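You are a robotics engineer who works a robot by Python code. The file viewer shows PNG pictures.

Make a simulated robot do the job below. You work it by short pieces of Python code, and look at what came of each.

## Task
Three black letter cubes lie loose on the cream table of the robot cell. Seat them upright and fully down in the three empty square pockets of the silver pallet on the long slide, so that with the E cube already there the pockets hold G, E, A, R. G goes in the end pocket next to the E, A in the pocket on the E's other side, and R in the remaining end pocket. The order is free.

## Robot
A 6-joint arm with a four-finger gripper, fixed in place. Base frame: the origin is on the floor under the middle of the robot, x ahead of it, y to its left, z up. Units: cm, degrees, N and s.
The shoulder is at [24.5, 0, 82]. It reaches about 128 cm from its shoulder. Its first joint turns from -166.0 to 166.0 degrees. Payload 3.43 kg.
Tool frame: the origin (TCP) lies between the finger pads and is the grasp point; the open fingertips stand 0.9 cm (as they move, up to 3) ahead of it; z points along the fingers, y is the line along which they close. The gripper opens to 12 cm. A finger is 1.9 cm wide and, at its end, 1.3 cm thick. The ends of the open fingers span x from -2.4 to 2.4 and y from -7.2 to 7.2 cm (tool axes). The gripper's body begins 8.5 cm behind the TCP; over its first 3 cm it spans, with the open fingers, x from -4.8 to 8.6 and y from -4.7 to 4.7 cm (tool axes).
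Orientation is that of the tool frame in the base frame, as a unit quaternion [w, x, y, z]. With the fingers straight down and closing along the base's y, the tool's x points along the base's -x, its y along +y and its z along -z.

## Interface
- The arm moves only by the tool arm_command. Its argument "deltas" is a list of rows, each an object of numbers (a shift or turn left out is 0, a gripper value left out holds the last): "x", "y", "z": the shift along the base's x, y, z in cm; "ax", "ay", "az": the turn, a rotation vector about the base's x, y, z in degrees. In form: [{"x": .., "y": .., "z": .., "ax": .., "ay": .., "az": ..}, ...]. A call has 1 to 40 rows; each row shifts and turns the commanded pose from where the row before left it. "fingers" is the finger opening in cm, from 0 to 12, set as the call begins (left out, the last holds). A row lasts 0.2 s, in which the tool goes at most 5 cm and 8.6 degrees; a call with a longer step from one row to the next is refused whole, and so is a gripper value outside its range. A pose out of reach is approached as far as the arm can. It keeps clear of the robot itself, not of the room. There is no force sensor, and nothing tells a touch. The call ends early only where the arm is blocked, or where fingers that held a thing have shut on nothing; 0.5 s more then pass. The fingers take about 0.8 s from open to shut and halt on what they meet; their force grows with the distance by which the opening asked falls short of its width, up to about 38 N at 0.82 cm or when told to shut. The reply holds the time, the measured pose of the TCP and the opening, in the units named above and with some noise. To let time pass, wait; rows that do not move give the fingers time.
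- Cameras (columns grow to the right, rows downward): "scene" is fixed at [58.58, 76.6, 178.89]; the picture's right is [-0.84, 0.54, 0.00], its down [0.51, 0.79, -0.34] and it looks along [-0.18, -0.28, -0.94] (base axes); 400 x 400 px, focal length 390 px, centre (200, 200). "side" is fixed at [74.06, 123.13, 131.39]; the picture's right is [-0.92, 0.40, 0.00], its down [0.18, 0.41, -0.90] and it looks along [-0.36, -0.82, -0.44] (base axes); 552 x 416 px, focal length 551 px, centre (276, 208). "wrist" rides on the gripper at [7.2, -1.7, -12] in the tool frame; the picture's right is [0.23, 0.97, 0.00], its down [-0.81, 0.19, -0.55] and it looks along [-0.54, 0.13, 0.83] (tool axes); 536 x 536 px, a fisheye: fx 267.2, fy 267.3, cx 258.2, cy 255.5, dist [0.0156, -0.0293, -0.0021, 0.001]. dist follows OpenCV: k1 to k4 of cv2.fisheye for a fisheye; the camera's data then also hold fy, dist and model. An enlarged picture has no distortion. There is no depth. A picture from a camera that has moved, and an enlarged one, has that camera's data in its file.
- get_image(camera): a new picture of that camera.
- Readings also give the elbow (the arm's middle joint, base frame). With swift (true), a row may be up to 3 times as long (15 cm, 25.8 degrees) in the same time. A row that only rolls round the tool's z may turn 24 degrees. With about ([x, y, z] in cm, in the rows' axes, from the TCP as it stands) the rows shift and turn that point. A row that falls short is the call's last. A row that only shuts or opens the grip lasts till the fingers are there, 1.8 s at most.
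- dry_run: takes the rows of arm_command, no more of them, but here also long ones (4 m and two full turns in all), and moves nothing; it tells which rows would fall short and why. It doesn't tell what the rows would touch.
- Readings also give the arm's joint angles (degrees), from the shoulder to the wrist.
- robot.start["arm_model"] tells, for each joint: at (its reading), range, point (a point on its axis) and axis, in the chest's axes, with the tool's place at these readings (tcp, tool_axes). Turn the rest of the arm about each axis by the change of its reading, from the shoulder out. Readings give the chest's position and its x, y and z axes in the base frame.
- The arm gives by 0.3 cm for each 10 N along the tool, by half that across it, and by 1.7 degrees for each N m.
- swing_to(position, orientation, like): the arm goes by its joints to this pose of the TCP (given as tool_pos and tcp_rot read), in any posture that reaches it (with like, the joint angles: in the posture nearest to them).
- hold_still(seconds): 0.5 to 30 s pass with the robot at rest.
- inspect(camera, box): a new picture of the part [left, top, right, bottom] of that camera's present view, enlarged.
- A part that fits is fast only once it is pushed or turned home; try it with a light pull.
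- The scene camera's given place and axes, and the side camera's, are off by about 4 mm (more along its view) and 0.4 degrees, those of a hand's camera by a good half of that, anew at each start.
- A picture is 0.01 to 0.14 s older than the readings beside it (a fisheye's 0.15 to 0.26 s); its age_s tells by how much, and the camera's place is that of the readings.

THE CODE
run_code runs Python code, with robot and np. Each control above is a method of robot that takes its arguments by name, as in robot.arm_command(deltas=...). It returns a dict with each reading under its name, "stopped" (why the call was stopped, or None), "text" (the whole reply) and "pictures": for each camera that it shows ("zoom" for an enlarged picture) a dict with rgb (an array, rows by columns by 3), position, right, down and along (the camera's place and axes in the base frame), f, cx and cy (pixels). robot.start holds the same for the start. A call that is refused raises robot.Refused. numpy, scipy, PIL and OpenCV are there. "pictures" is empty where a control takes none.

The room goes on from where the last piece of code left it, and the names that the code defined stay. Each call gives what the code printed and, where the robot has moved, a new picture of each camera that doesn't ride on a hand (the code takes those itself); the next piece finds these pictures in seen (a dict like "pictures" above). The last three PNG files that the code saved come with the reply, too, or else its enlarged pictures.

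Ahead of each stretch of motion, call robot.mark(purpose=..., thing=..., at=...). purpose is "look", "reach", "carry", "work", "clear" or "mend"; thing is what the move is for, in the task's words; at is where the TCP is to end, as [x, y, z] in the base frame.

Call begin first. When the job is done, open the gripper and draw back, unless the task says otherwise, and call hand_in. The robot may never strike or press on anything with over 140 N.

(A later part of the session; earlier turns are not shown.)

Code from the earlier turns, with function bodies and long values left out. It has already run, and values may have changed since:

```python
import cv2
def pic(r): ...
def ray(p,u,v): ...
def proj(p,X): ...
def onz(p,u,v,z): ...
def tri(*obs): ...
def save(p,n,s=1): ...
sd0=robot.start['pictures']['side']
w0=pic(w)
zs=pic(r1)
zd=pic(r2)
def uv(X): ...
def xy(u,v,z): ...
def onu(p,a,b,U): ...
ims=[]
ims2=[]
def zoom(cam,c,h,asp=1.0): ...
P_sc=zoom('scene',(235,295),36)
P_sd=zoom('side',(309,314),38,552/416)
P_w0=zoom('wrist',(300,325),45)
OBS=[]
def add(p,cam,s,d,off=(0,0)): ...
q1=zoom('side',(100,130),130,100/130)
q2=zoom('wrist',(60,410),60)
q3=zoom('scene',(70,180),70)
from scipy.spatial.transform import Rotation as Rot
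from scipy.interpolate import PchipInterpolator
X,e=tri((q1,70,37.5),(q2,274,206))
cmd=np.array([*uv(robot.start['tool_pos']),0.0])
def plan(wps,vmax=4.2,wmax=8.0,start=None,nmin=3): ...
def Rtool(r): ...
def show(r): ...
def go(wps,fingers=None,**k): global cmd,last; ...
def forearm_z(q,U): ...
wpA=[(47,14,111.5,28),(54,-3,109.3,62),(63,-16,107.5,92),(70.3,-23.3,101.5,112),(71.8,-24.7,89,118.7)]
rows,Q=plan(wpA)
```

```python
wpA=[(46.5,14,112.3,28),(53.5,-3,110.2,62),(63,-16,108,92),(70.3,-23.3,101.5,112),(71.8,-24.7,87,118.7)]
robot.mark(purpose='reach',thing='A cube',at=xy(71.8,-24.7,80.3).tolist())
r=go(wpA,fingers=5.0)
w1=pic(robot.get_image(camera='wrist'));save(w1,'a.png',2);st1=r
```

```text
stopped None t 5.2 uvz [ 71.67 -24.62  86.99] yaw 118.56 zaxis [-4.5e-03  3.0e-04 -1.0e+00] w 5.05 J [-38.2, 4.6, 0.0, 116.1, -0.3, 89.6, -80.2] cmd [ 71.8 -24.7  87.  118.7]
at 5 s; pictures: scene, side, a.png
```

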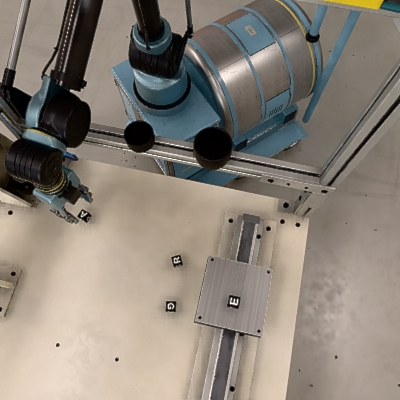

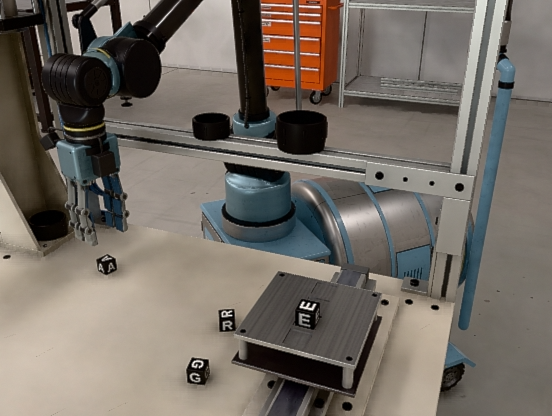

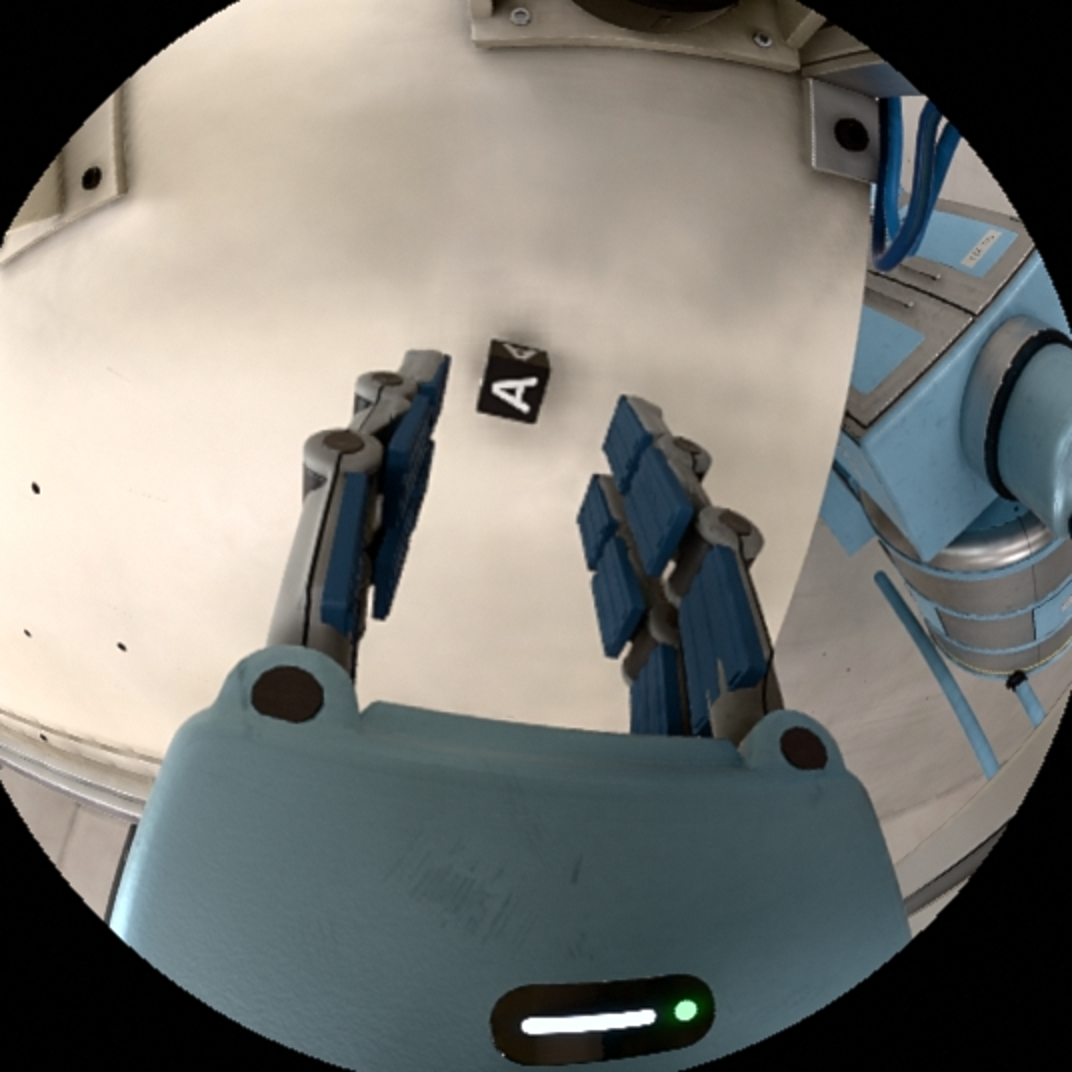

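```python
a_w=zoom('wrist',(265,215),70);save(a_w,'a.png',2)
a_sd=zoom('side',(104,245),36,552/416);save(a_sd,'b.png',2)
a_sc=zoom('scene',(75,205),34);save(a_sc,'c.png',2.5)
print({k:v for k,v in a_w.items() if k!='rgb'})
for i in range(5):
    r=robot.get_image(camera='wrist');print(r.get('tool_pos'),r.get('tcp_rot'),pic(r)['position'],pic(r)['along'],r.get('time_s'))
```

```text
{'position': array([72.95, 27.62, 99.01]), 'right': array([-0.7468, -0.6649,  0.0038]), 'down': array([-0.5519,  0.623 ,  0.5544]), 'along': array([-0.371 ,  0.412 , -0.8323]), 'f': 941.4, 'cx': 240.5, 'cy': 426.7, 'age_s': 0.191}
None None [72.95 27.62 99.01] [-0.371   0.412  -0.8323] None
None None [72.95 27.62 99.01] [-0.371   0.412  -0.8323] None
None None [72.95 27.62 99.01] [-0.371   0.412  -0.8323] None
None None [72.95 27.62 99.01] [-0.371   0.412  -0.8323] None
None None [72.95 27.62 99.01] [-0.371   0.412  -0.8323] None
at 5 s; pictures: a.png, b.png, c.png
```

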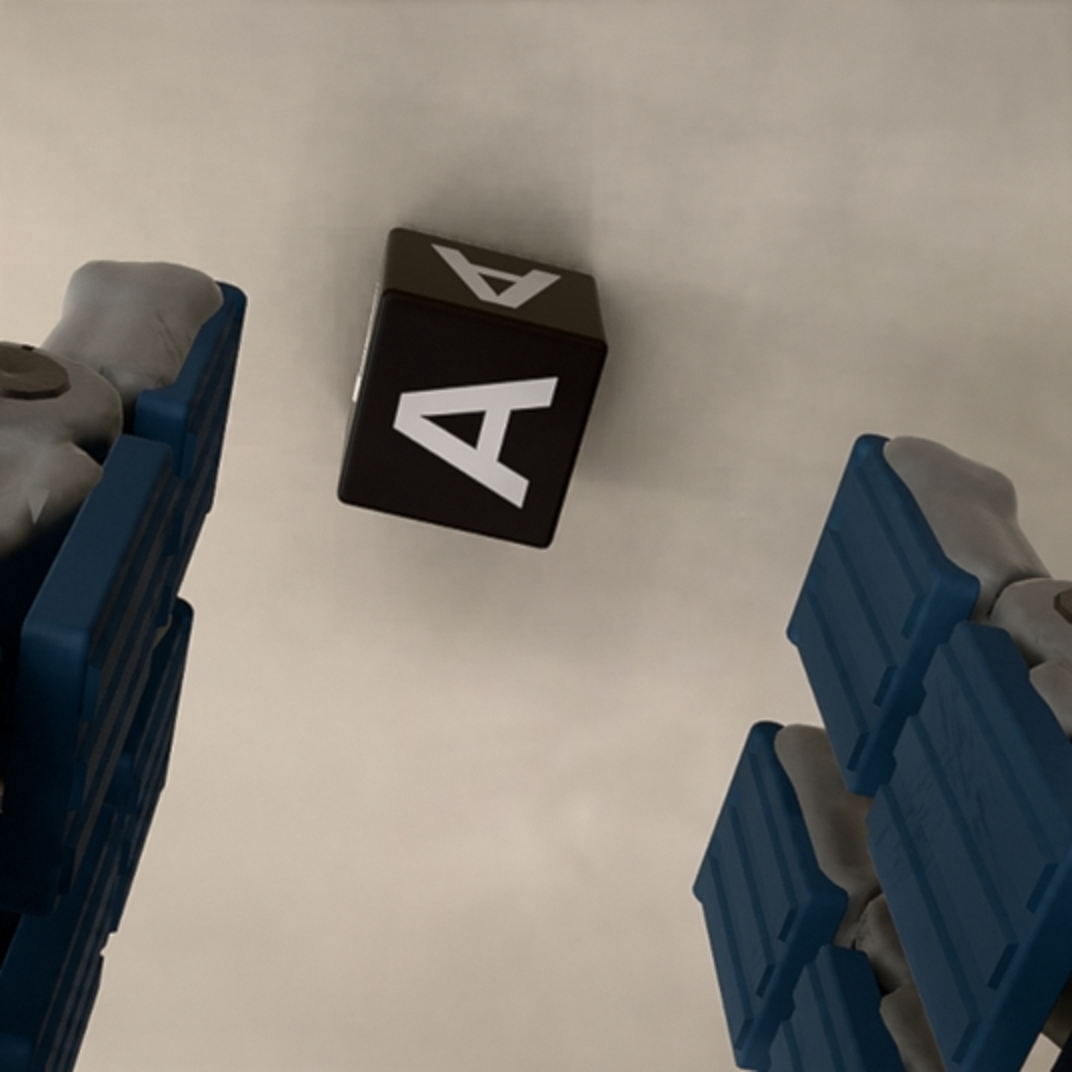

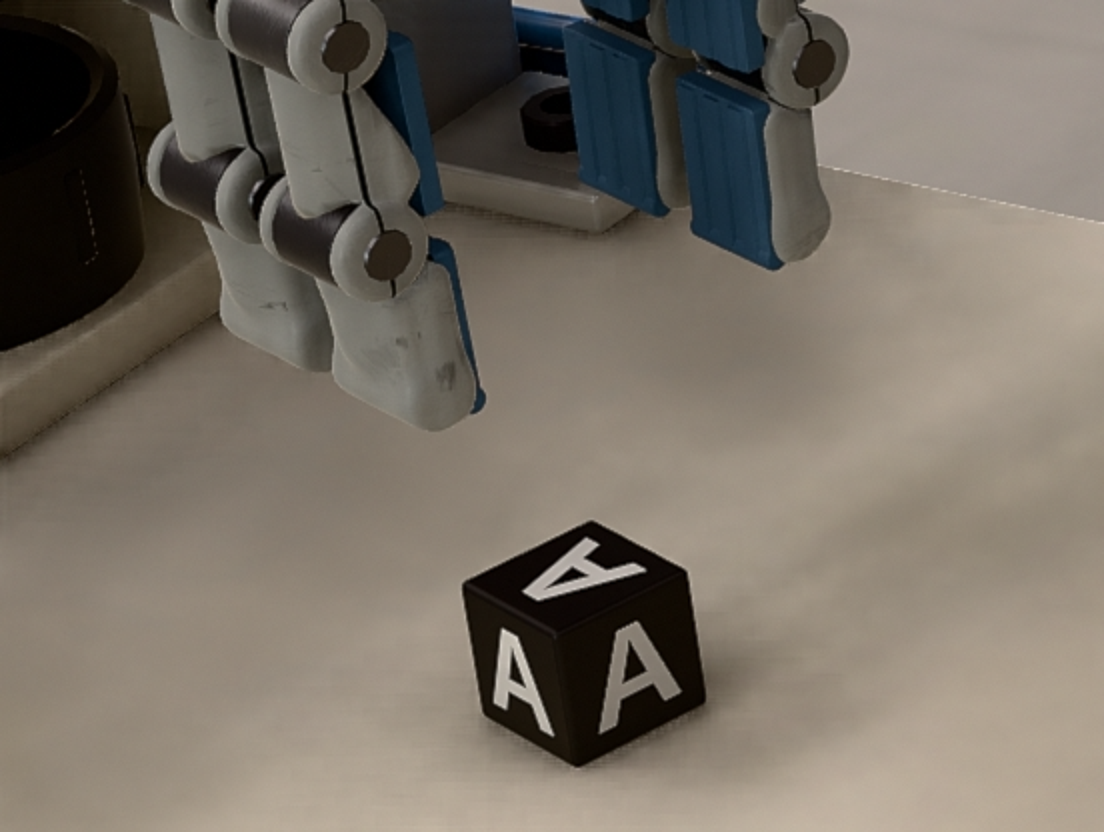

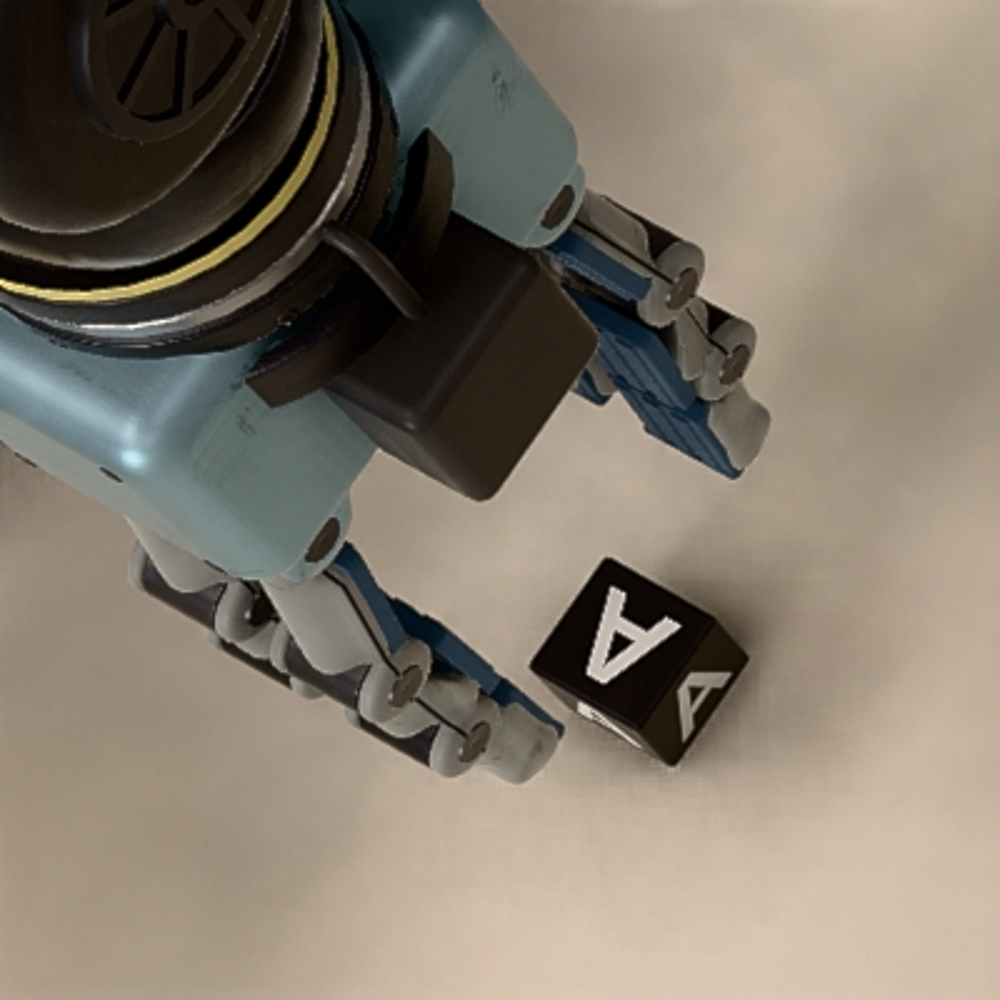

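```python
from scipy.optimize import least_squares
for st,p in((robot.start,w0),(st1,w1)):
    R=Rtool(st);print((R.T@(p['position']-st['tool_pos'])).round(3),(R.T@p['right']).round(4),(R.T@p['along']).round(4))
add(a_w,'wrist',2,dict(A1=(609,344),A2=(551,550),A3=(336,501),A4=(383,288),La1=(558,377),La2=(521,509),La3=(393,427),La4=(401,395)))
add(a_sd,'side',2,dict(La1=(588,537),La2=(648,570),La3=(535,601),La4=(521,592)))
add(a_sc,'scene',2.5,dict(La1=(611,585),La2=(681,625),La3=(603,685),La4=(585,675)))
add(w1,'wrist',2,dict(bolt=(851,134)))
add(q3,'scene',2,dict(bolt=(355,282)))
add(q1,'side',2,dict(bolt=(336,699)))
TOBS=[] # (fn(params)->tool point, state, cam, pic,u,v,sigma px)
GP={}
def tadd(st,p,cam,s,L):
    for (kx,sx,ky,sy,kz),(a,b) in L: TOBS.append(((kx,sx,ky,sy,kz),st,cam,p,a/s,b/s))
GP.update(xo=2.35,xi=.55,yt5=2.52,zt5=2.8,xp=2.45,yd5=3.5,zd5=0,ym5=3.5,zm5=-3,xb=2.9,yb=3,zb=-9)
def T(k,sx,sy,t='5'): return (k,sx,'yt'+t,sy,'zt'+t)
def J(k,sx,sy,t='5'): return ('xb',sx,'yb',sy,'zb') if k=='b' else ('xp',sx,'y'+k+t,sy,'z'+k+t)
tadd(st1,a_w,'wrist',2,[(T('xo',1,1),(858,437)),(T('xi',1,1),(786,635)),(T('xi',-1,1),(752,725)),(T('xo',-1,1),(692,892)),(T('xo',1,-1),(247,293)),(T('xi',1,-1),(212,510)),(T('xi',-1,-1),(193,607)),(T('xo',-1,-1),(163,785))])
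tadd(st1,a_sd,'side',2,[(T('xo',1,1),(580,182)),(T('xi',1,1),(658,215)),(T('xi',-1,1),(692,234)),(T('xo',-1,1),(772,269)),(T('xo',-1,-1),(486,404)),(J('d',-1,-1),(388,255)),(J('m',-1,-1),(346,47)),(J('d',-1,1),(814,66))])
tadd(st1,a_sc,'scene',2.5,[(T('xo',-1,1),(736,479)),(T('xi',-1,1),(645,432)),(T('xo',-1,-1),(565,730)),(J('d',-1,-1),(474,742)),(J('m',-1,-1),(405,686)),(J('b',-1,-1),(323,540)),(J('b',-1,1),(558,207)),(J('m',-1,1),(681,289)),(J('d',-1,1),(735,364))])
tadd(st1,w1,'wrist',2,[(J('b',1,-1),(287,694)),(J('b',1,1),(803,748)),(J('m',1,-1),(343,440)),(J('m',1,1),(733,523)),(J('d',1,-1),(386,380)),(J('d',1,1),(686,447))])
CAM={c:np.zeros(6) for c in('scene','side','wrist')};PT={}
def corr(p,cam,c=None):
    c=CAM[cam] if c is None else c
    B=np.stack([p['right'],p['down'],p['along']],1);B2=B@Rot.from_rotvec(np.radians(c[3:])).as_matrix()
    q=dict(p);q.update(position=p['position']+B@c[:3],right=B2[:,0],down=B2[:,1],along=B2[:,2]);return q
def BA(verbose=True):
    names=[n for n in sorted({o[0] for o in OBS}) if sum(o[0]==n for o in OBS)>1]
    for n in names:
        if n not in PT: PT[n]=tri(*[(o[2],o[3],o[4]) for o in OBS if o[0]==n])[0]
    gk=list(GP);cams=list(CAM)
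    poses=sorted({tuple(o[2]['position']) for o in OBS if o[1]=='wrist'})
    x0=np.r_[np.concatenate([CAM[c] for c in cams]),[GP[k] for k in gk],np.concatenate([PT[n] for n in names]),np.zeros(6*len(poses))]
    RT={id(o[1]):(Rtool(o[1]),np.array(o[1]['tool_pos'])) for o in TOBS}
    def un(x):
        i=18+len(gk);j=i+3*len(names)
        return dict(zip(cams,x[:18].reshape(3,6))),dict(zip(gk,x[18:i])),dict(zip(names,x[i:j].reshape(-1,3))),dict(zip(poses,x[j:].reshape(-1,6)))
    def res(x):
        C,G,P,PE=un(x);out=[];cache={}
        for n,cam,p,a,b in OBS:
            if n in P:
                if id(p) not in cache: cache[id(p)]=corr(p,cam,C[cam]+(PE[tuple(p['position'])] if cam=='wrist' else 0))
                out.append((proj(cache[id(p)],P[n])-(a,b))/0.8)
        cache={}
        for (kx,sx,ky,sy,kz),st,cam,p,a,b in TOBS:
            if id(p) not in cache: cache[id(p)]=corr(p,cam,C[cam])
            R,t=RT[id(st)];out.append((proj(cache[id(p)],t+R@[G[kx]*sx,G[ky]*sy,G[kz]])-(a,b))/1.5)
        for c in cams: out.append(C[c]/(np.array([.4,.4,.7,.4,.4,.4])*(.55 if c=='wrist' else 1)))
        for k in poses: out.append(PE[k]/[.04,.04,.04,.08,.08,.08])
        return np.concatenate(out)
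    s=least_squares(res,x0,loss='soft_l1',f_scale=2,max_nfev=25)
    C,G,P,PE=un(s.x);CAM.update(C);GP.update(G);PT.update(P)
    print('rms',np.sqrt(np.mean(s.fun**2)),'max',abs(s.fun).max())
    if verbose:
        print({c:C[c].round(2) for c in C});print({k:round(float(G[k]),2) for k in G});print([v.round(2) for v in PE.values()])
def square(ns):
    P=np.array([uv(PT[n]) for n in ns]);c=P.mean(0);d=P-c
    a=np.degrees(np.angle(np.sum(-(d[:,0]+1j*d[:,1])**4)))/4
    return c.round(2),round(a,1),round(np.hypot(d[:,0],d[:,1]).mean()*2**.5,2)
BA()
for k in 'ARG': print(k,square([k+i for i in '1234']),square(['p'+k+i for i in 'abcd']))
```

```text
[  7.27  -1.9  -12.03] [ 0.2287  0.9735 -0.0012] [-0.5374  0.1273  0.8337]
[  7.257  -1.522 -12.043] [ 2.269e-01  9.738e-01 -7.000e-04] [-0.5372  0.1257  0.8341]
rms 0.5840651337849391 max 4.117090562741339
{'scene': array([-0.04,  0.35,  0.53,  0.15, -0.18, -0.37]), 'side': array([ 0.27, -0.06,  0.13, -0.07,  0.04, -0.1 ]), 'wrist': array([-0.32,  0.09, -0.06,  0.01,  0.23, -0.27])}
{'xo': 2.34, 'xi': 0.46, 'yt5': 2.55, 'zt5': 2.69, 'xp': 2.45, 'yd5': 3.79, 'zd5': -0.35, 'ym5': 3.88, 'zm5': -3.73, 'xb': 2.46, 'yb': 3.1, 'zb': -9.07}
[array([ 0.02,  0.01,  0.  , -0.03,  0.09, -0.03]), array([-0.02, -0.01,  0.01,  0.01, -0.04, -0.  ])]
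A (array([ 71.89, -24.52,  79.34]), np.float64(-16.6), np.float64(2.46)) (array([82.74, 18.18, 88.36]), np.float64(0.1), np.float64(2.87))
R (array([78.26,  2.66, 79.36]), np.float64(28.4), np.float64(2.47)) (array([79.14, 18.18, 88.37]), np.float64(0.3), np.float64(2.88))
G (array([89.66,  3.92, 79.34]), np.float64(11.6), np.float64(2.48)) (array([89.92, 18.2 , 88.35]), np.float64(0.4), np.float64(2.88))
at 5 s; pictures: none, as the robot has not moved
```

```python
robot.mark(purpose='reach',thing='A cube',at=xy(71.95,-24.72,80.5).tolist())
r=go([(71.95,-24.72,80.5,118.5)],vmax=2.5)
a2=zoom('wrist',(275,250),70)
def draw(p,cam,pts,s=2,col=(255,0,0)):
    im=cv2.resize(p['rgb'],None,fx=s,fy=s,interpolation=cv2.INTER_CUBIC);q=corr(p,cam)
    for X in pts:
        a,b=proj(q,X)*s;cv2.drawMarker(im,(int(a),int(b)),col,cv2.MARKER_CROSS,12,1)
    return im
save(draw(a2,'wrist',[PT[n] for n in('A1','A2','A3','A4','La1','La2','La3','La4')]),'a.png');st2=r
if r['stopped'] is None:
    r=robot.arm_command(deltas=[{}],fingers=1.9);show(r);st3=r
    a3=zoom('wrist',(275,250),70);save(a3,'b.png',2)
    a3s=zoom('side',(106,258),36,552/416);save(a3s,'c.png',2)
    for st,p in((st2,a2),(st3,a3)):
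        R=Rtool(st);print((p['position']-st['tool_pos']-R@[7.15,-1.715,-12]).round(3))
```

```text
stopped None t 6.5 uvz [ 71.81 -24.68  80.52] yaw 118.56 zaxis [-4.5e-03  3.0e-04 -1.0e+00] w 5.05 J [-38.1, 9.0, 0.0, 125.2, -0.3, 89.6, -80.3] cmd [ 71.95 -24.72  80.5  118.5 ]
stopped None t 7.5 uvz [ 71.74 -24.71  80.49] yaw 118.56 zaxis [-4.5e-03  3.0e-04 -1.0e+00] w 2.5 J [-38.1, 8.9, 0.0, 125.1, -0.3, 89.7, -80.3] cmd [ 71.95 -24.72  80.5  118.5 ]
[-0.128 -0.236  0.024]
[-0.038 -0.136  0.154]
at 8 s; pictures: scene, side, a.png, b.png, c.png
```

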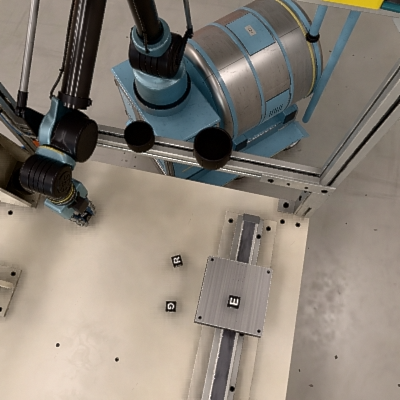

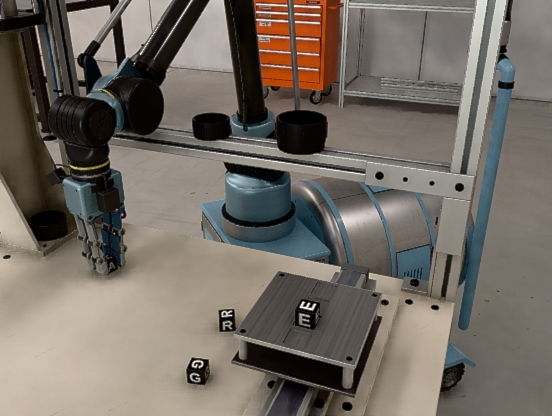

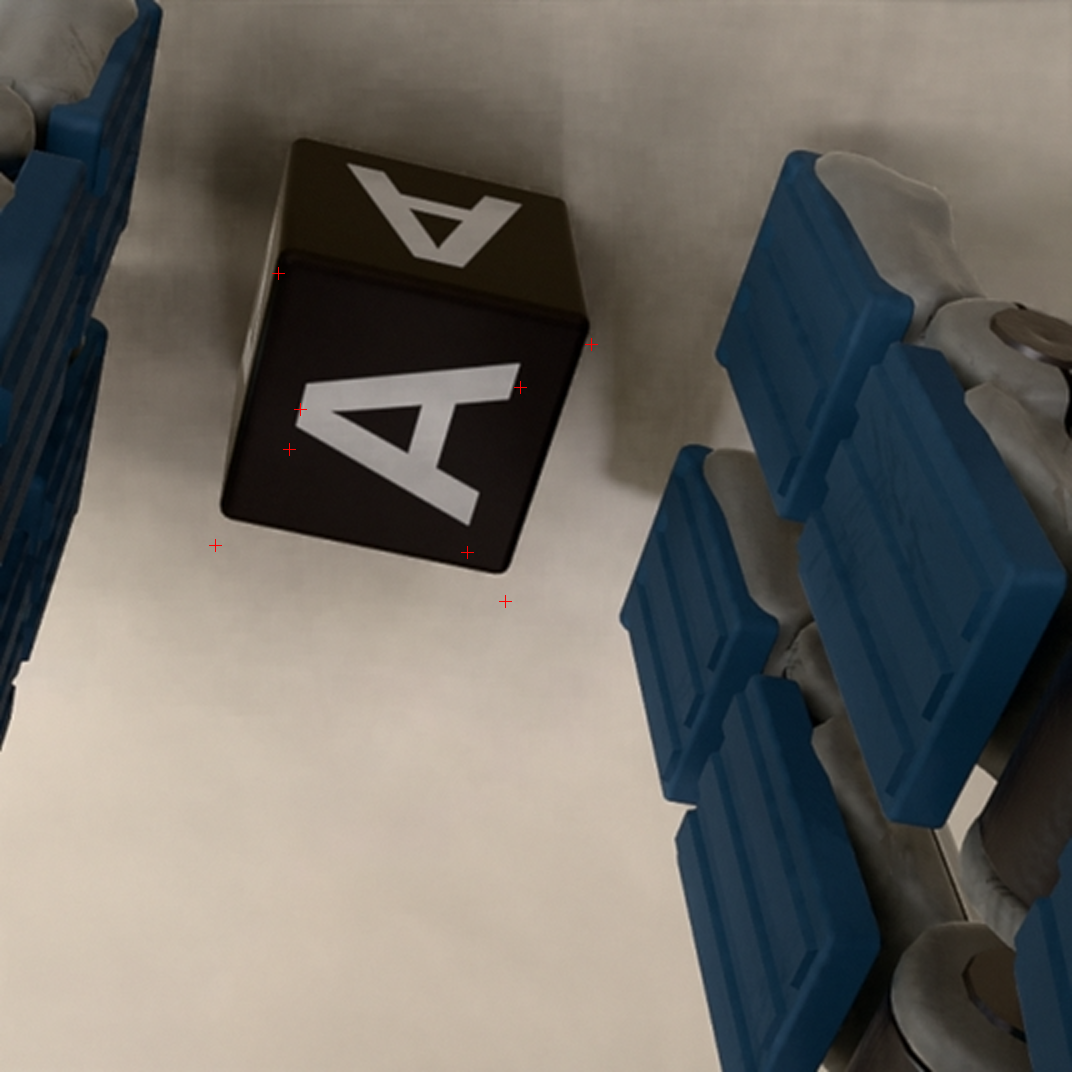

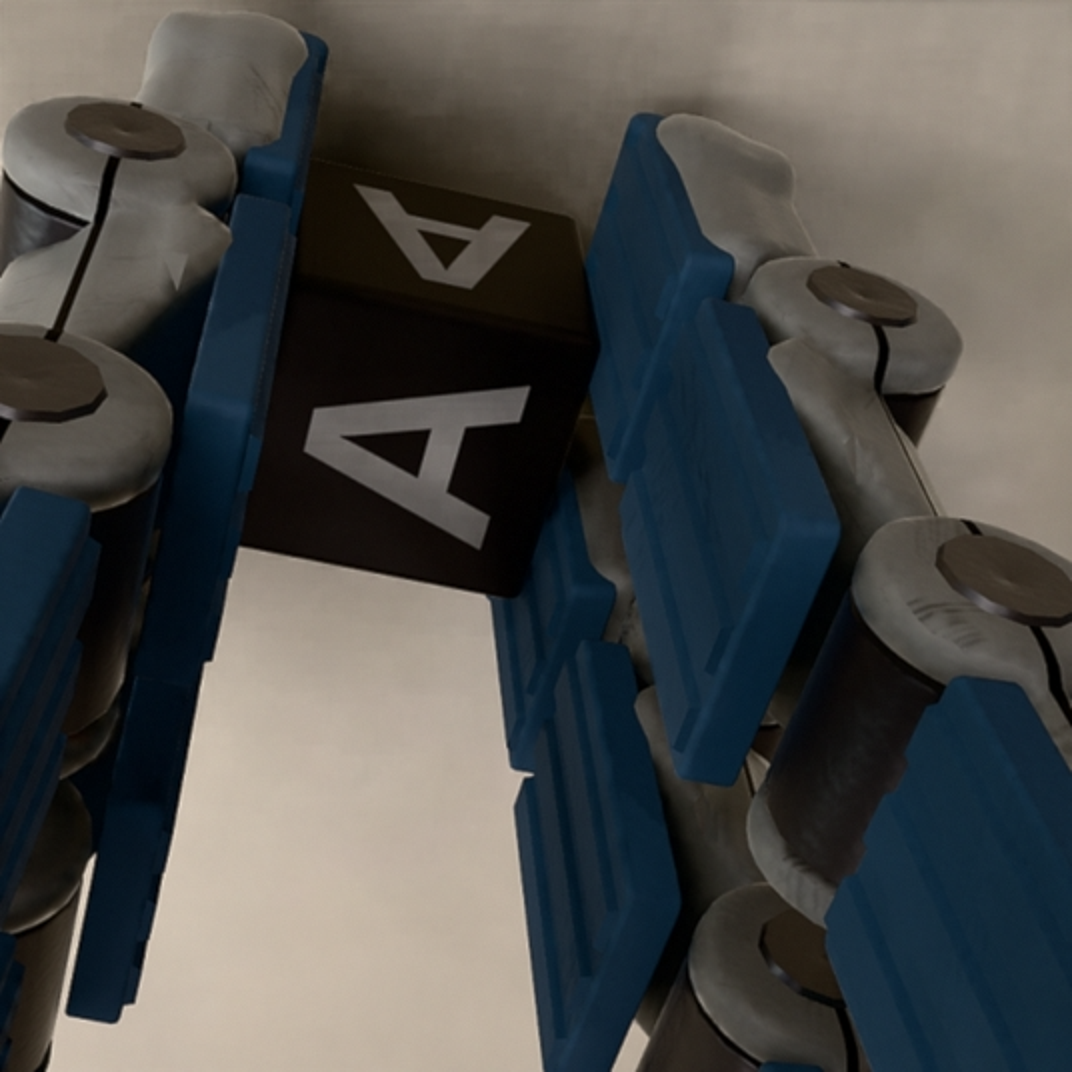

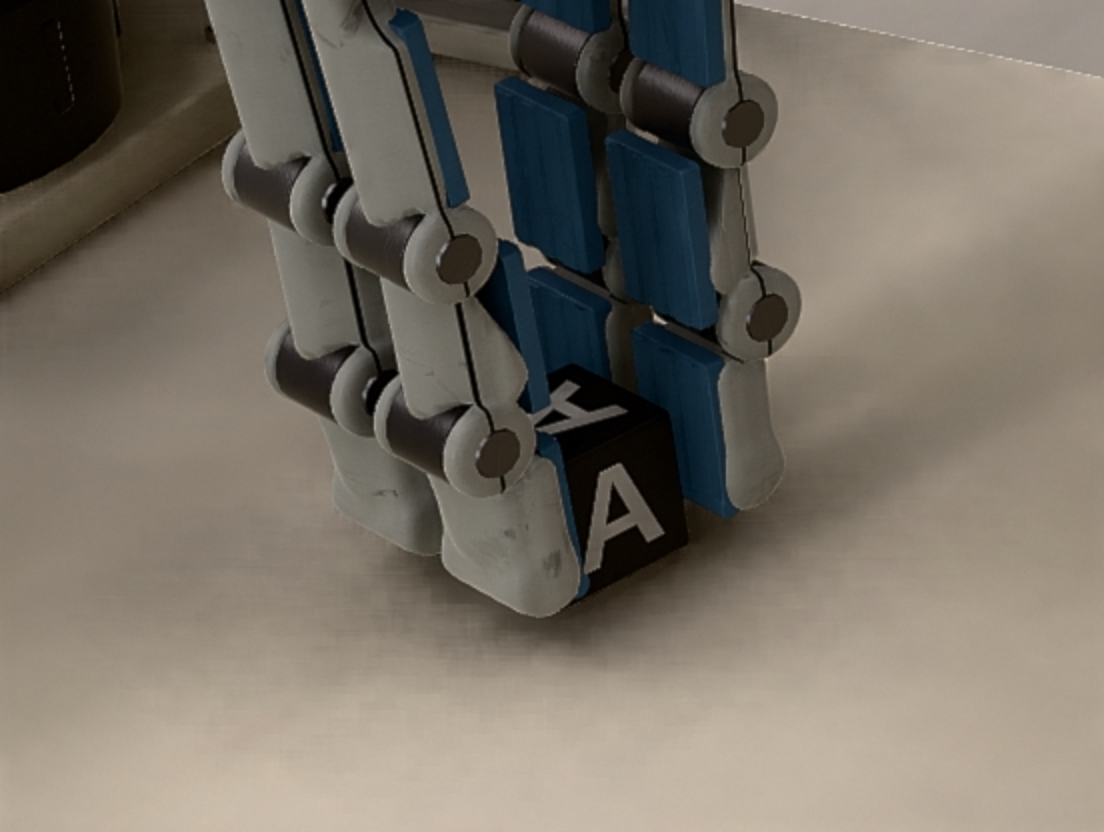

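```python
import time
a4=zoom('wrist',(275,250),70)
robot.mark(purpose='carry',thing='A cube',at=xy(82.7,18.15,91.7).tolist())
r=go([(72.3,-24.3,86,118),(75,-18,93,106),(79.5,-2,97,76),(82.3,14,96.3,50),(82.7,18.15,93.9,45)]);st4=r
time.sleep(0.5)
h_w=zoom('wrist',(272,235),75);save(h_w,'a.png',2)
h_sd=zoom('side',(312,300),38,552/416);save(h_sd,'b.png',2)
h_f=pic(robot.get_image(camera='wrist'));save(h_f,'c.png',2)
print((h_w['position']-r['tool_pos']-Rtool(r)@[7.15,-1.715,-12]).round(3))
```

```text
stopped None t 11.2 uvz [82.43 18.22 94.06] yaw 45.03 zaxis [-1.8e-03 -8.0e-04 -1.0e+00] w 2.5 J [-74.8, 24.1, 0.0, 101.1, -0.6, 89.8, 29.8] cmd [82.7  18.15 93.9  45.  ]
[-0.022 -0.089 -0.082]
at 11 s; pictures: scene, side, a.png, b.png, c.png
```

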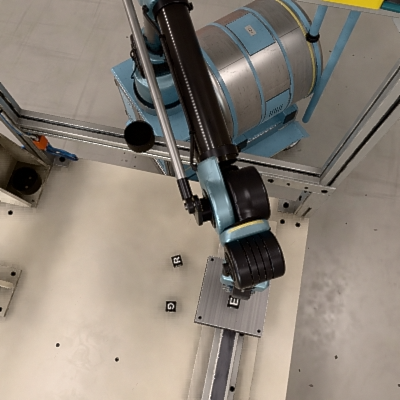

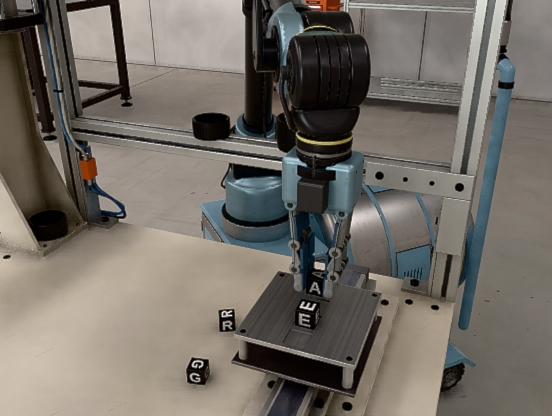

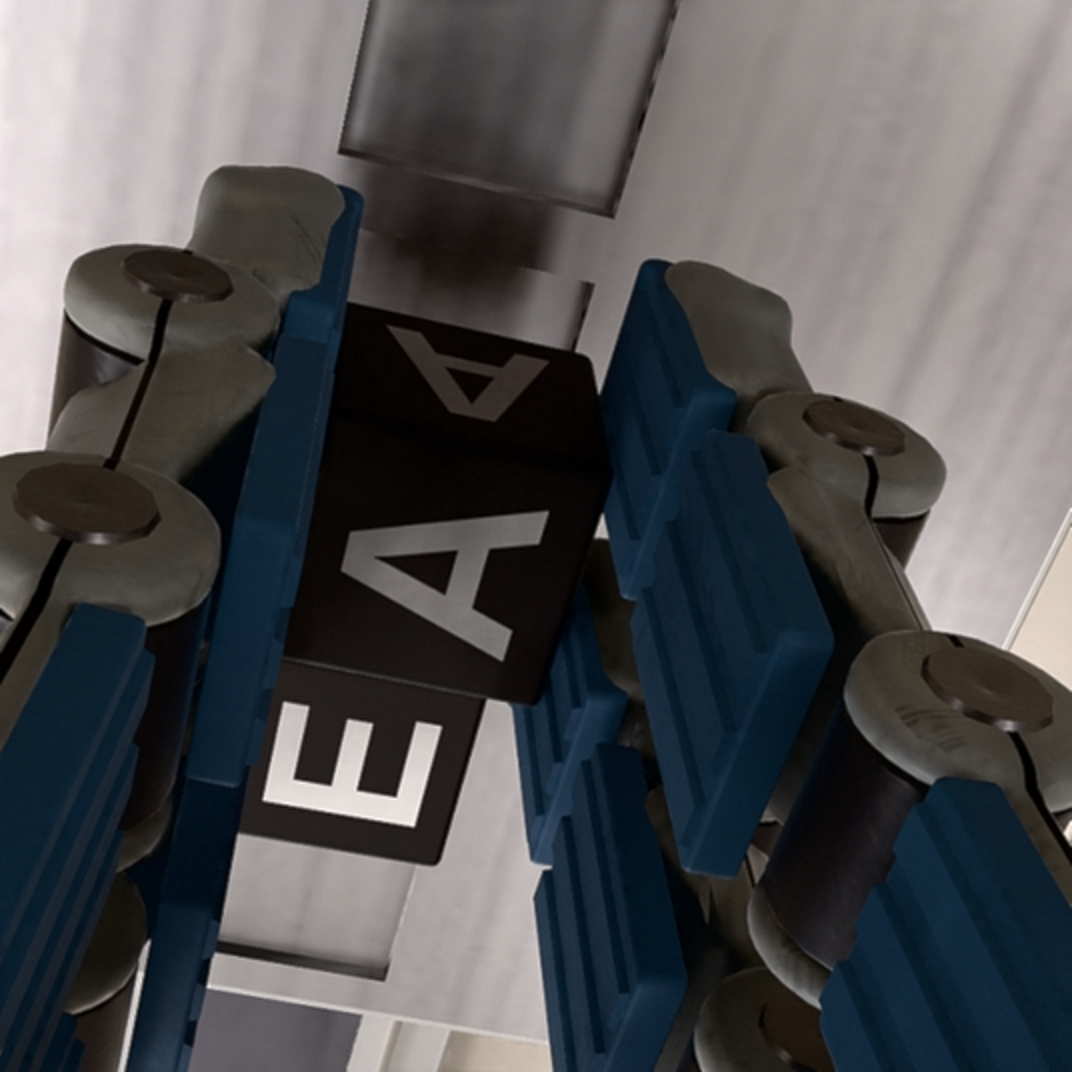

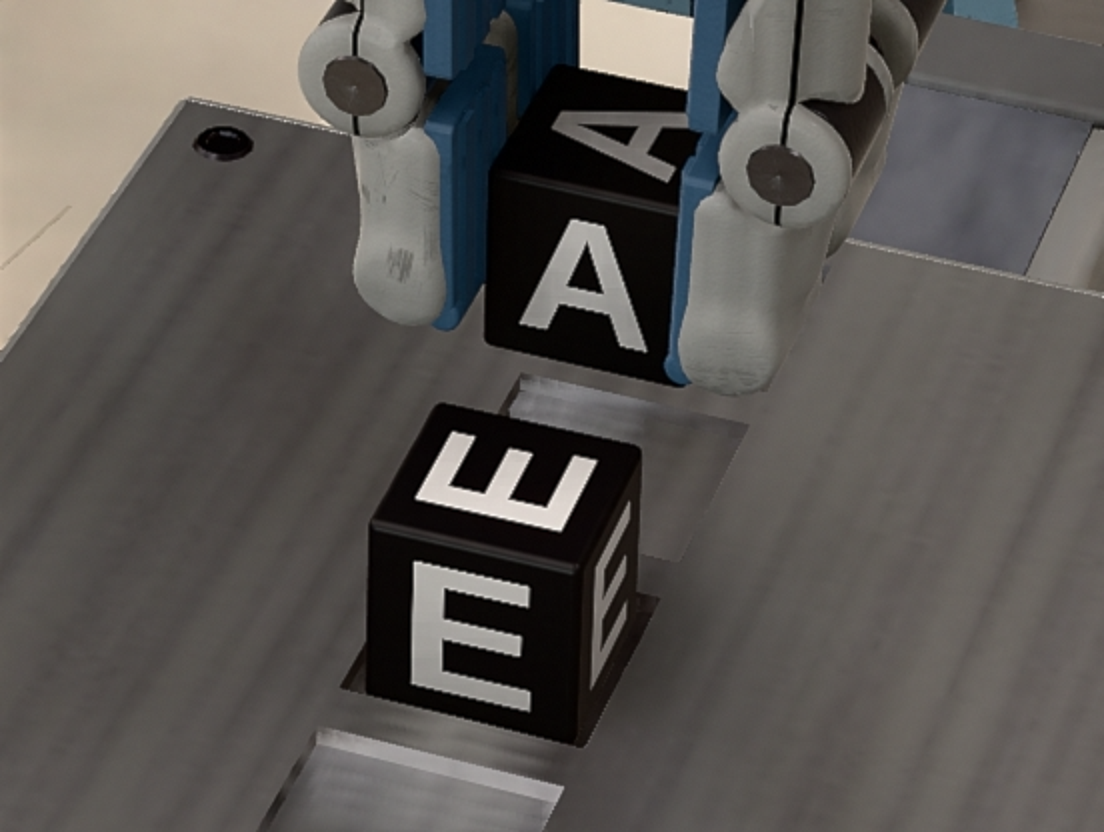

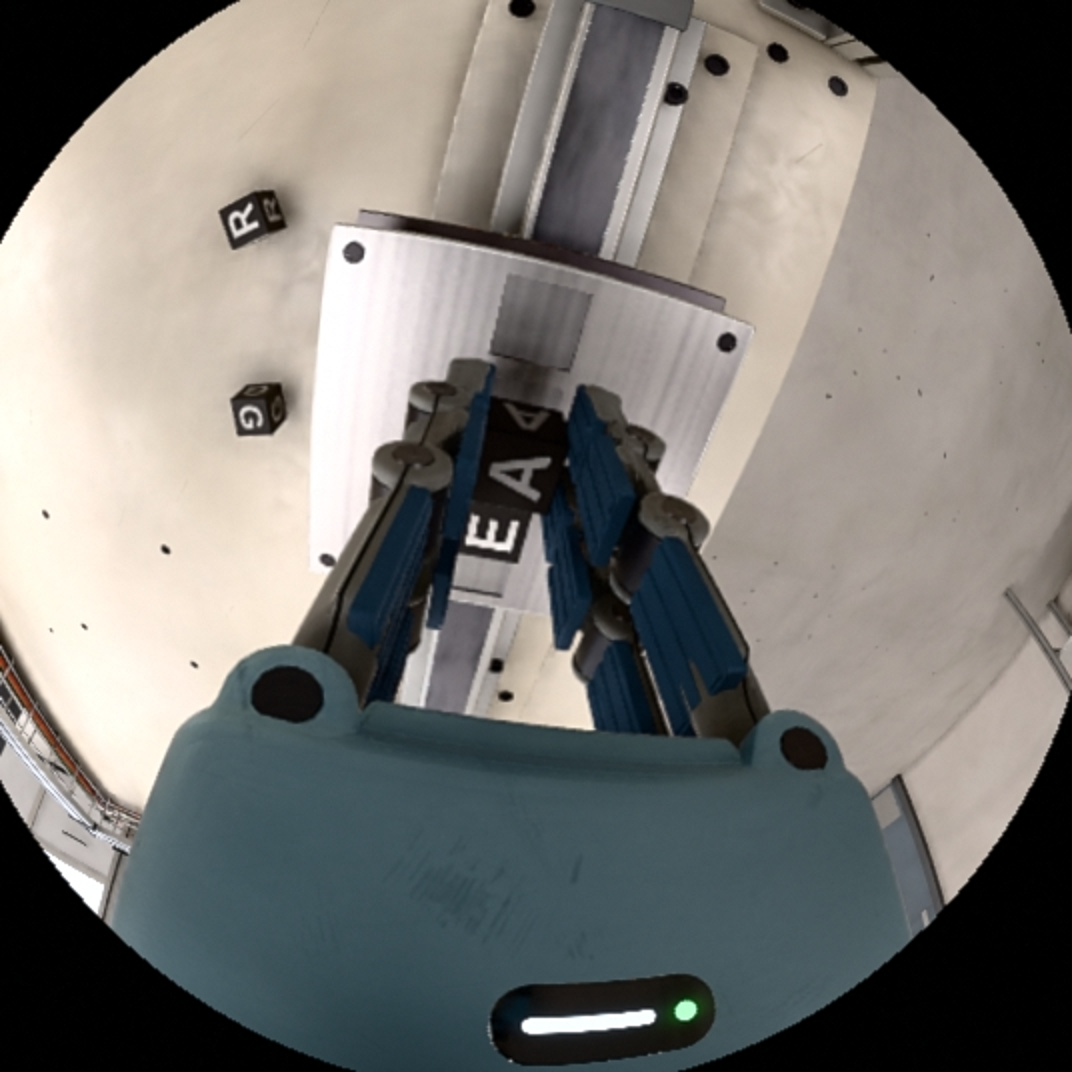

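```python
add(h_w,'wrist',2,dict(pRd=(338,153),pRc=(614,218),pAb=(594,284),pGc=(385,981),E1=(283,702),E2=(443,726),E3=(415,828),E4=(262,800),hA1=(549,511),hA2=(503,661),hA3=(341,571),hA4=(350,532)))
add(h_sd,'side',2,dict(pAa=(521,374),pAb=(749,425),pEb=(660,598),pEd=(339,687),pGa=(318,727),pGb=(564,787),E1=(452,431),E2=(598,459),E3=(563,532),E4=(414,499),hA2=(669,182),hA3=(551,129),hA4=(561,109)))
add(h_f,'wrist',2,dict(s1=(353.5,252),s2=(727,342.5),s4=(327,560)))
BA()
for k in 'ARG': print(k,square([k+i for i in '1234']),square(['p'+k+i for i in 'abcd']))
def rigid2(A,B):
    a=A[:,0]+1j*A[:,1];b=B[:,0]+1j*B[:,1];t=np.sum((b-b.mean())*np.conj(a-a.mean()));s=abs(t)/np.sum(abs(a-a.mean())**2);t/=abs(t)
    return (lambda c:(lambda z:np.array([z.real,z.imag]))((c[0]+1j*c[1]-a.mean())*t+b.mean())),np.degrees(np.angle(t)),s
A=np.array([uv(PT['La%d'%i]) for i in(2,3,4)]);B=np.array([uv(PT['hA%d'%i]) for i in(2,3,4)]);print(A,B)
f,ang,s=rigid2(A,B);cA=square(['A'+i for i in '1234']);print('held centre',f(cA[0]),ang+cA[1],s)
print('E',[uv(PT['E%d'%i]) for i in(1,2,3,4)])
def cube(u,v,zt,ang=0,h=1.25):
    c,s=np.cos(np.radians(ang)),np.sin(np.radians(ang))
    return [xy(u+c*a*h-s*b*h,v+s*a*h+c*b*h,zt-d) for d in(0,2.5) for a,b in((-1,-1),(-1,1),(1,1),(1,-1))]
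C=cube(*f(cA[0]),B[:,2].mean(),ang+cA[1])
h2=zoom('wrist',(272,235),75);print(h2['position'],h_w['position'])
save(draw(h2,'wrist',C+[PT[n] for n in PT if n[0]=='p']),'a.png');save(draw(zoom('side',(312,300),38,552/416),'side',C),'b.png')
```

```text
rms 2.068527845055759 max 15.996825906280883
{'scene': array([-0.17,  0.98,  1.54,  0.45, -0.23, -0.38]), 'side': array([ 1.67,  0.63,  3.2 ,  0.06, -1.19,  0.25]), 'wrist': array([-0.31, -0.11,  0.22, -0.19,  0.21, -0.32])}
{'xo': 2.33, 'xi': 0.46, 'yt5': 2.53, 'zt5': 2.92, 'xp': 2.5, 'yd5': 3.72, 'zd5': -0.09, 'ym5': 3.83, 'zm5': -3.38, 'xb': 2.53, 'yb': 3.07, 'zb': -8.78}
[array([-0.1 ,  0.07,  0.12, -0.1 ,  0.01,  0.01]), array([-0.06, -0.01, -0.05, -0.03, -0.05, -0.06]), array([-0.04,  0.05,  0.01, -0.08, -0.02, -0.01])]
A (array([ 71.91, -24.46,  79.28]), np.float64(-16.3), np.float64(2.43)) (array([82.76, 17.83, 88.28]), np.float64(1.2), np.float64(2.81))
R (array([78.3 ,  2.48, 79.46]), np.float64(28.8), np.float64(2.43)) (array([79.24, 17.71, 88.21]), np.float64(2.9), np.float64(2.74))
G (array([89.46,  3.96, 79.64]), np.float64(11.9), np.float64(2.39)) (array([89.81, 17.95, 88.38]), np.float64(0.1), np.float64(2.79))
[[ 71.4  -23.49  79.33]
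 [ 72.75 -24.52  79.32]
 [ 72.64 -24.87  79.33]] [[83.33 18.69 92.67]
 [82.78 17.13 92.66]
 [82.39 17.12 92.68]]
held centre [82.56797842 17.93338778] -88.76949297161798 0.982455075973313
E [array([85.68, 17.04, 90.52]), array([85.58, 18.71, 90.52]), array([86.95, 18.76, 90.52]), array([86.99, 17.08, 90.52])]
[ 41.56  64.82 105.99] [ 41.56  64.82 105.99]
at 11 s; pictures: a.png, b.png
```

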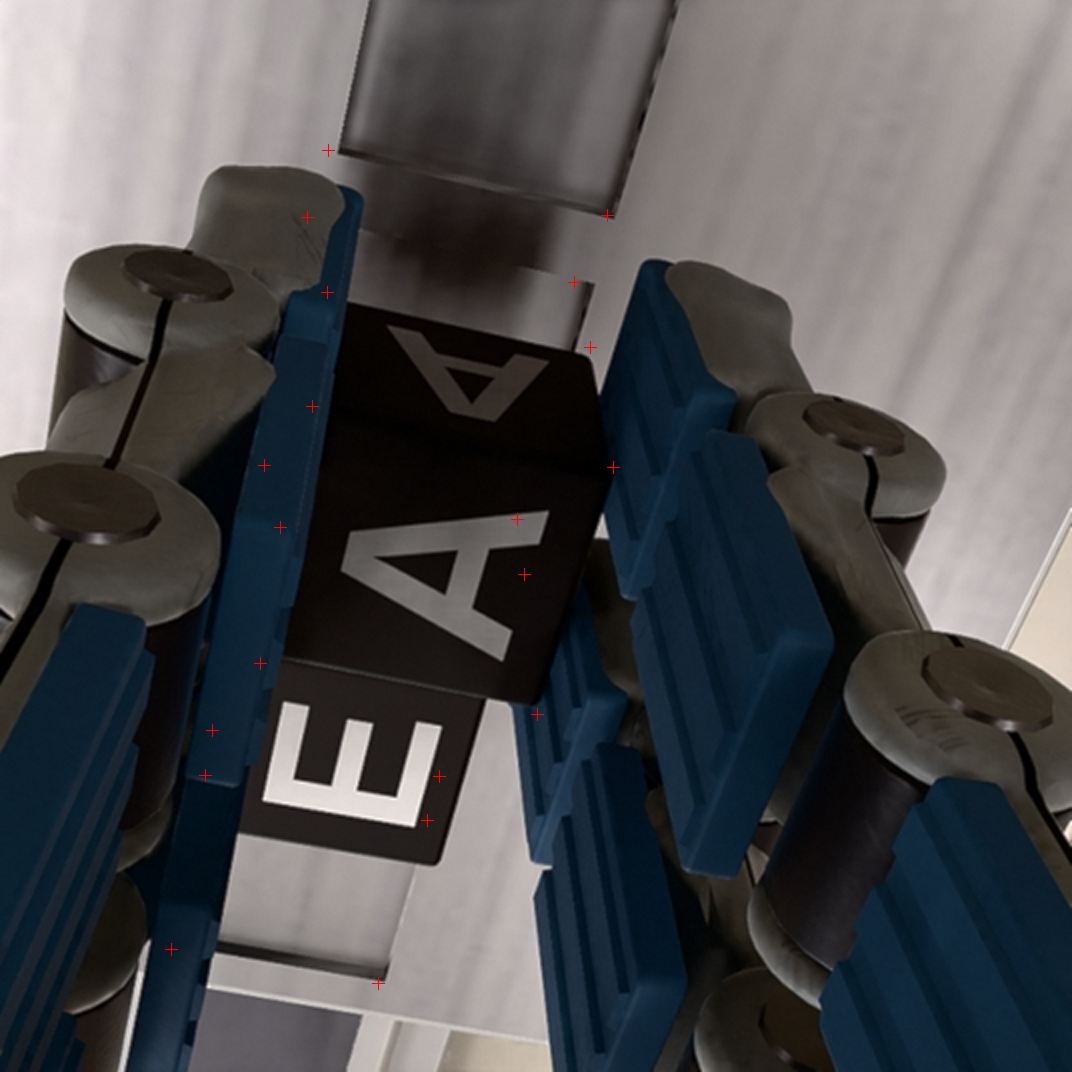

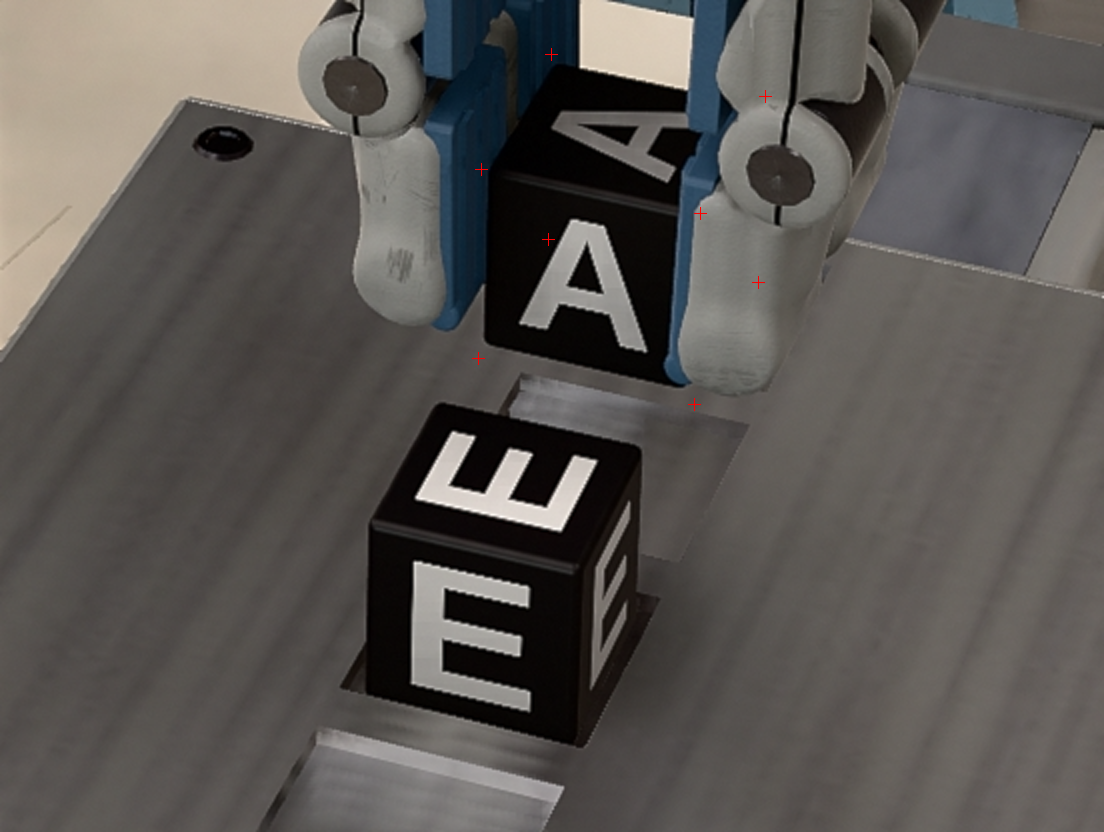

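```python
PE={}
def corr2(p,cam):
    return corr(p,cam,CAM[cam]+(PE.get(tuple(p['position']),0) if cam=='wrist' else 0))
def BA(verbose=True,sp=.2,sr=.3,reset=False):
    names=[n for n in sorted({o[0] for o in OBS}) if len({tuple(o[2]['position']) for o in OBS if o[0]==n})>1]
    if reset:
        PT.clear();PE.clear()
        for c in CAM: CAM[c]=np.zeros(6)
    for n in names:
        if n not in PT: PT[n]=tri(*[(corr2(o[2],o[1]),o[3],o[4]) for o in OBS if o[0]==n])[0]
    gk=list(GP);cams=list(CAM)
    poses=sorted({tuple(o[2]['position']) for o in OBS if o[1]=='wrist'})
    x0=np.r_[np.concatenate([CAM[c] for c in cams]),[GP[k] for k in gk],np.concatenate([PT[n] for n in names]),np.concatenate([PE.get(k,np.zeros(6)) for k in poses])]
    RT={id(o[1]):(Rtool(o[1]),np.array(o[1]['tool_pos'])) for o in TOBS}
    def un(x):
        x=x+x0;i=18+len(gk);j=i+3*len(names)
        return dict(zip(cams,x[:18].reshape(3,6))),dict(zip(gk,x[18:i])),dict(zip(names,x[i:j].reshape(-1,3))),dict(zip(poses,x[j:].reshape(-1,6)))
    def res(x):
        C,G,P,E=un(x);out=[];cache={}
        def cp(p,cam):
            if id(p) not in cache: cache[id(p)]=corr(p,cam,C[cam]+(E[tuple(p['position'])] if cam=='wrist' else 0))
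            return cache[id(p)]
        for n,cam,p,a,b in OBS:
            if n in P: out.append((proj(cp(p,cam),P[n])-(a,b))/0.8)
        for (kx,sx,ky,sy,kz),st,cam,p,a,b in TOBS:
            R,t=RT[id(st)];out.append((proj(cp(p,cam),t+R@[G[kx]*sx,G[ky]*sy,G[kz]])-(a,b))/1.5)
        for c in cams: out.append(C[c]/(np.array([.4,.4,.7,.4,.4,.4])*(.55 if c=='wrist' else 1)))
        for k in poses: out.append(E[k]/np.array([sp]*3+[sr]*3))
        return np.concatenate(out)
    s=least_squares(res,x0*0,max_nfev=25,x_scale='jac')
    C,G,P,E=un(s.x);CAM.update(C);GP.update(G);PT.update(P);PE.update(E)
    print('rms',np.sqrt(np.mean(s.fun**2)),'max',abs(s.fun).max(),s.status)
    if verbose:
        print({c:C[c].round(2) for c in C});print({k:round(float(G[k]),2) for k in G});print({tuple(np.round(k)):v.round(2) for k,v in E.items()})
    for n,cam,p,a,b in OBS:
        if n in P:
            e=proj(corr2(p,cam),P[n])-(a,b)
            if np.hypot(*e)>1.6: print(' res',n,cam,p['f'],e.round(1))
BA(reset=True)
for k in 'ARG': print(k,square([k+i for i in '1234']),square(['p'+k+i for i in 'abcd']))
A=np.array([uv(PT['La%d'%i]) for i in(2,3,4)]);B=np.array([uv(PT['hA%d'%i]) for i in(2,3,4)]);print(A,B)
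f,ang,s=rigid2(A,B);cA=square(['A'+i for i in '1234']);print('held centre',f(cA[0]),ang+cA[1],s)
print('E',[uv(PT['E%d'%i]) for i in(1,2,3,4)])
```

```text
rms 0.5382416573250302 max 3.1145157719160466 2
{'scene': array([-0.01,  0.49,  0.43,  0.19, -0.17, -0.22]), 'side': array([ 0.12, -0.03, -0.02, -0.09,  0.15, -0.05]), 'wrist': array([-0.09,  0.12, -0.06,  0.03,  0.03, -0.11])}
{'xo': 2.34, 'xi': 0.46, 'yt5': 2.56, 'zt5': 2.74, 'xp': 2.45, 'yd5': 3.8, 'zd5': -0.31, 'ym5': 3.89, 'zm5': -3.69, 'xb': 2.5, 'yb': 3.08, 'zb': -9.09}
{(np.float64(3.0), np.float64(51.0), np.float64(127.0)): array([ 0.  ,  0.04,  0.04, -0.02,  0.21, -0.04]), (np.float64(42.0), np.float64(65.0), np.float64(106.0)): array([ 0.1 ,  0.07, -0.04, -0.04, -0.15, -0.01]), (np.float64(73.0), np.float64(28.0), np.float64(99.0)): array([-0.18, -0.01, -0.01,  0.11,  0.  , -0.16])}
 res A3 side 4226.0 [-2.5  1.3]
 res G2 wrist 1404.1 [ 1.3 -1.6]
 res G3 wrist 1404.1 [1.6 0.1]
 res A3 wrist 941.4 [1.4 1.7]
A (array([ 71.87, -24.53,  79.27]), np.float64(-16.5), np.float64(2.46)) (array([82.86, 18.21, 88.34]), np.float64(0.1), np.float64(2.88))
R (array([78.34,  2.69, 79.32]), np.float64(28.2), np.float64(2.47)) (array([79.26, 18.22, 88.35]), np.float64(0.1), np.float64(2.88))
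G (array([89.75,  3.92, 79.3 ]), np.float64(11.4), np.float64(2.48)) (array([90.05, 18.23, 88.33]), np.float64(0.2), np.float64(2.89))
[[ 71.35 -23.54  79.32]
 [ 72.73 -24.59  79.31]
 [ 72.61 -24.95  79.32]] [[83.39 19.05 92.9 ]
 [82.83 17.46 92.89]
 [82.43 17.45 92.92]]
held centre [82.61252473 18.27849315] -88.91707733578295 0.9816387910488984
E [array([85.82, 17.34, 90.62]), array([85.72, 19.05, 90.61]), array([87.13, 19.09, 90.6 ]), array([87.17, 17.36, 90.6 ])]
at 11 s; pictures: none, as the robot has not moved
```

```python
def draw(p,cam,pts,s=2,col=(255,0,0)):
    im=cv2.resize(p['rgb'],None,fx=s,fy=s,interpolation=cv2.INTER_CUBIC);q=corr2(p,cam)
    for X in pts:
        a,b=proj(q,X)*s;cv2.drawMarker(im,(int(a),int(b)),col,cv2.MARKER_CROSS,12,1)
    return im
robot.mark(purpose='carry',thing='A cube',at=xy(82.92,18.09,91.5).tolist())
r=go([(82.92,18.09,92.7,45),(82.92,18.09,91.5,45)],vmax=0.8);st5=r
time.sleep(0.5)
h_w=zoom('wrist',(272,235),75);h_sd=zoom('side',(312,300),38,552/416)
C=cube(82.86,18.21,90.61)
save(draw(h_w,'wrist',[]),'a.png');save(draw(h_sd,'side',C[:4]),'b.png')
```

```text
stopped None t 12.5 uvz [82.72 18.22 91.67] yaw 45.03 zaxis [-0.0026  0.0011 -1.    ] w 2.5 J [-74.6, 25.0, 0.0, 103.7, -0.6, 89.7, 29.6] cmd [82.92 18.09 91.5  45.  ]
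at 13 s; pictures: scene, side, a.png, b.png
```

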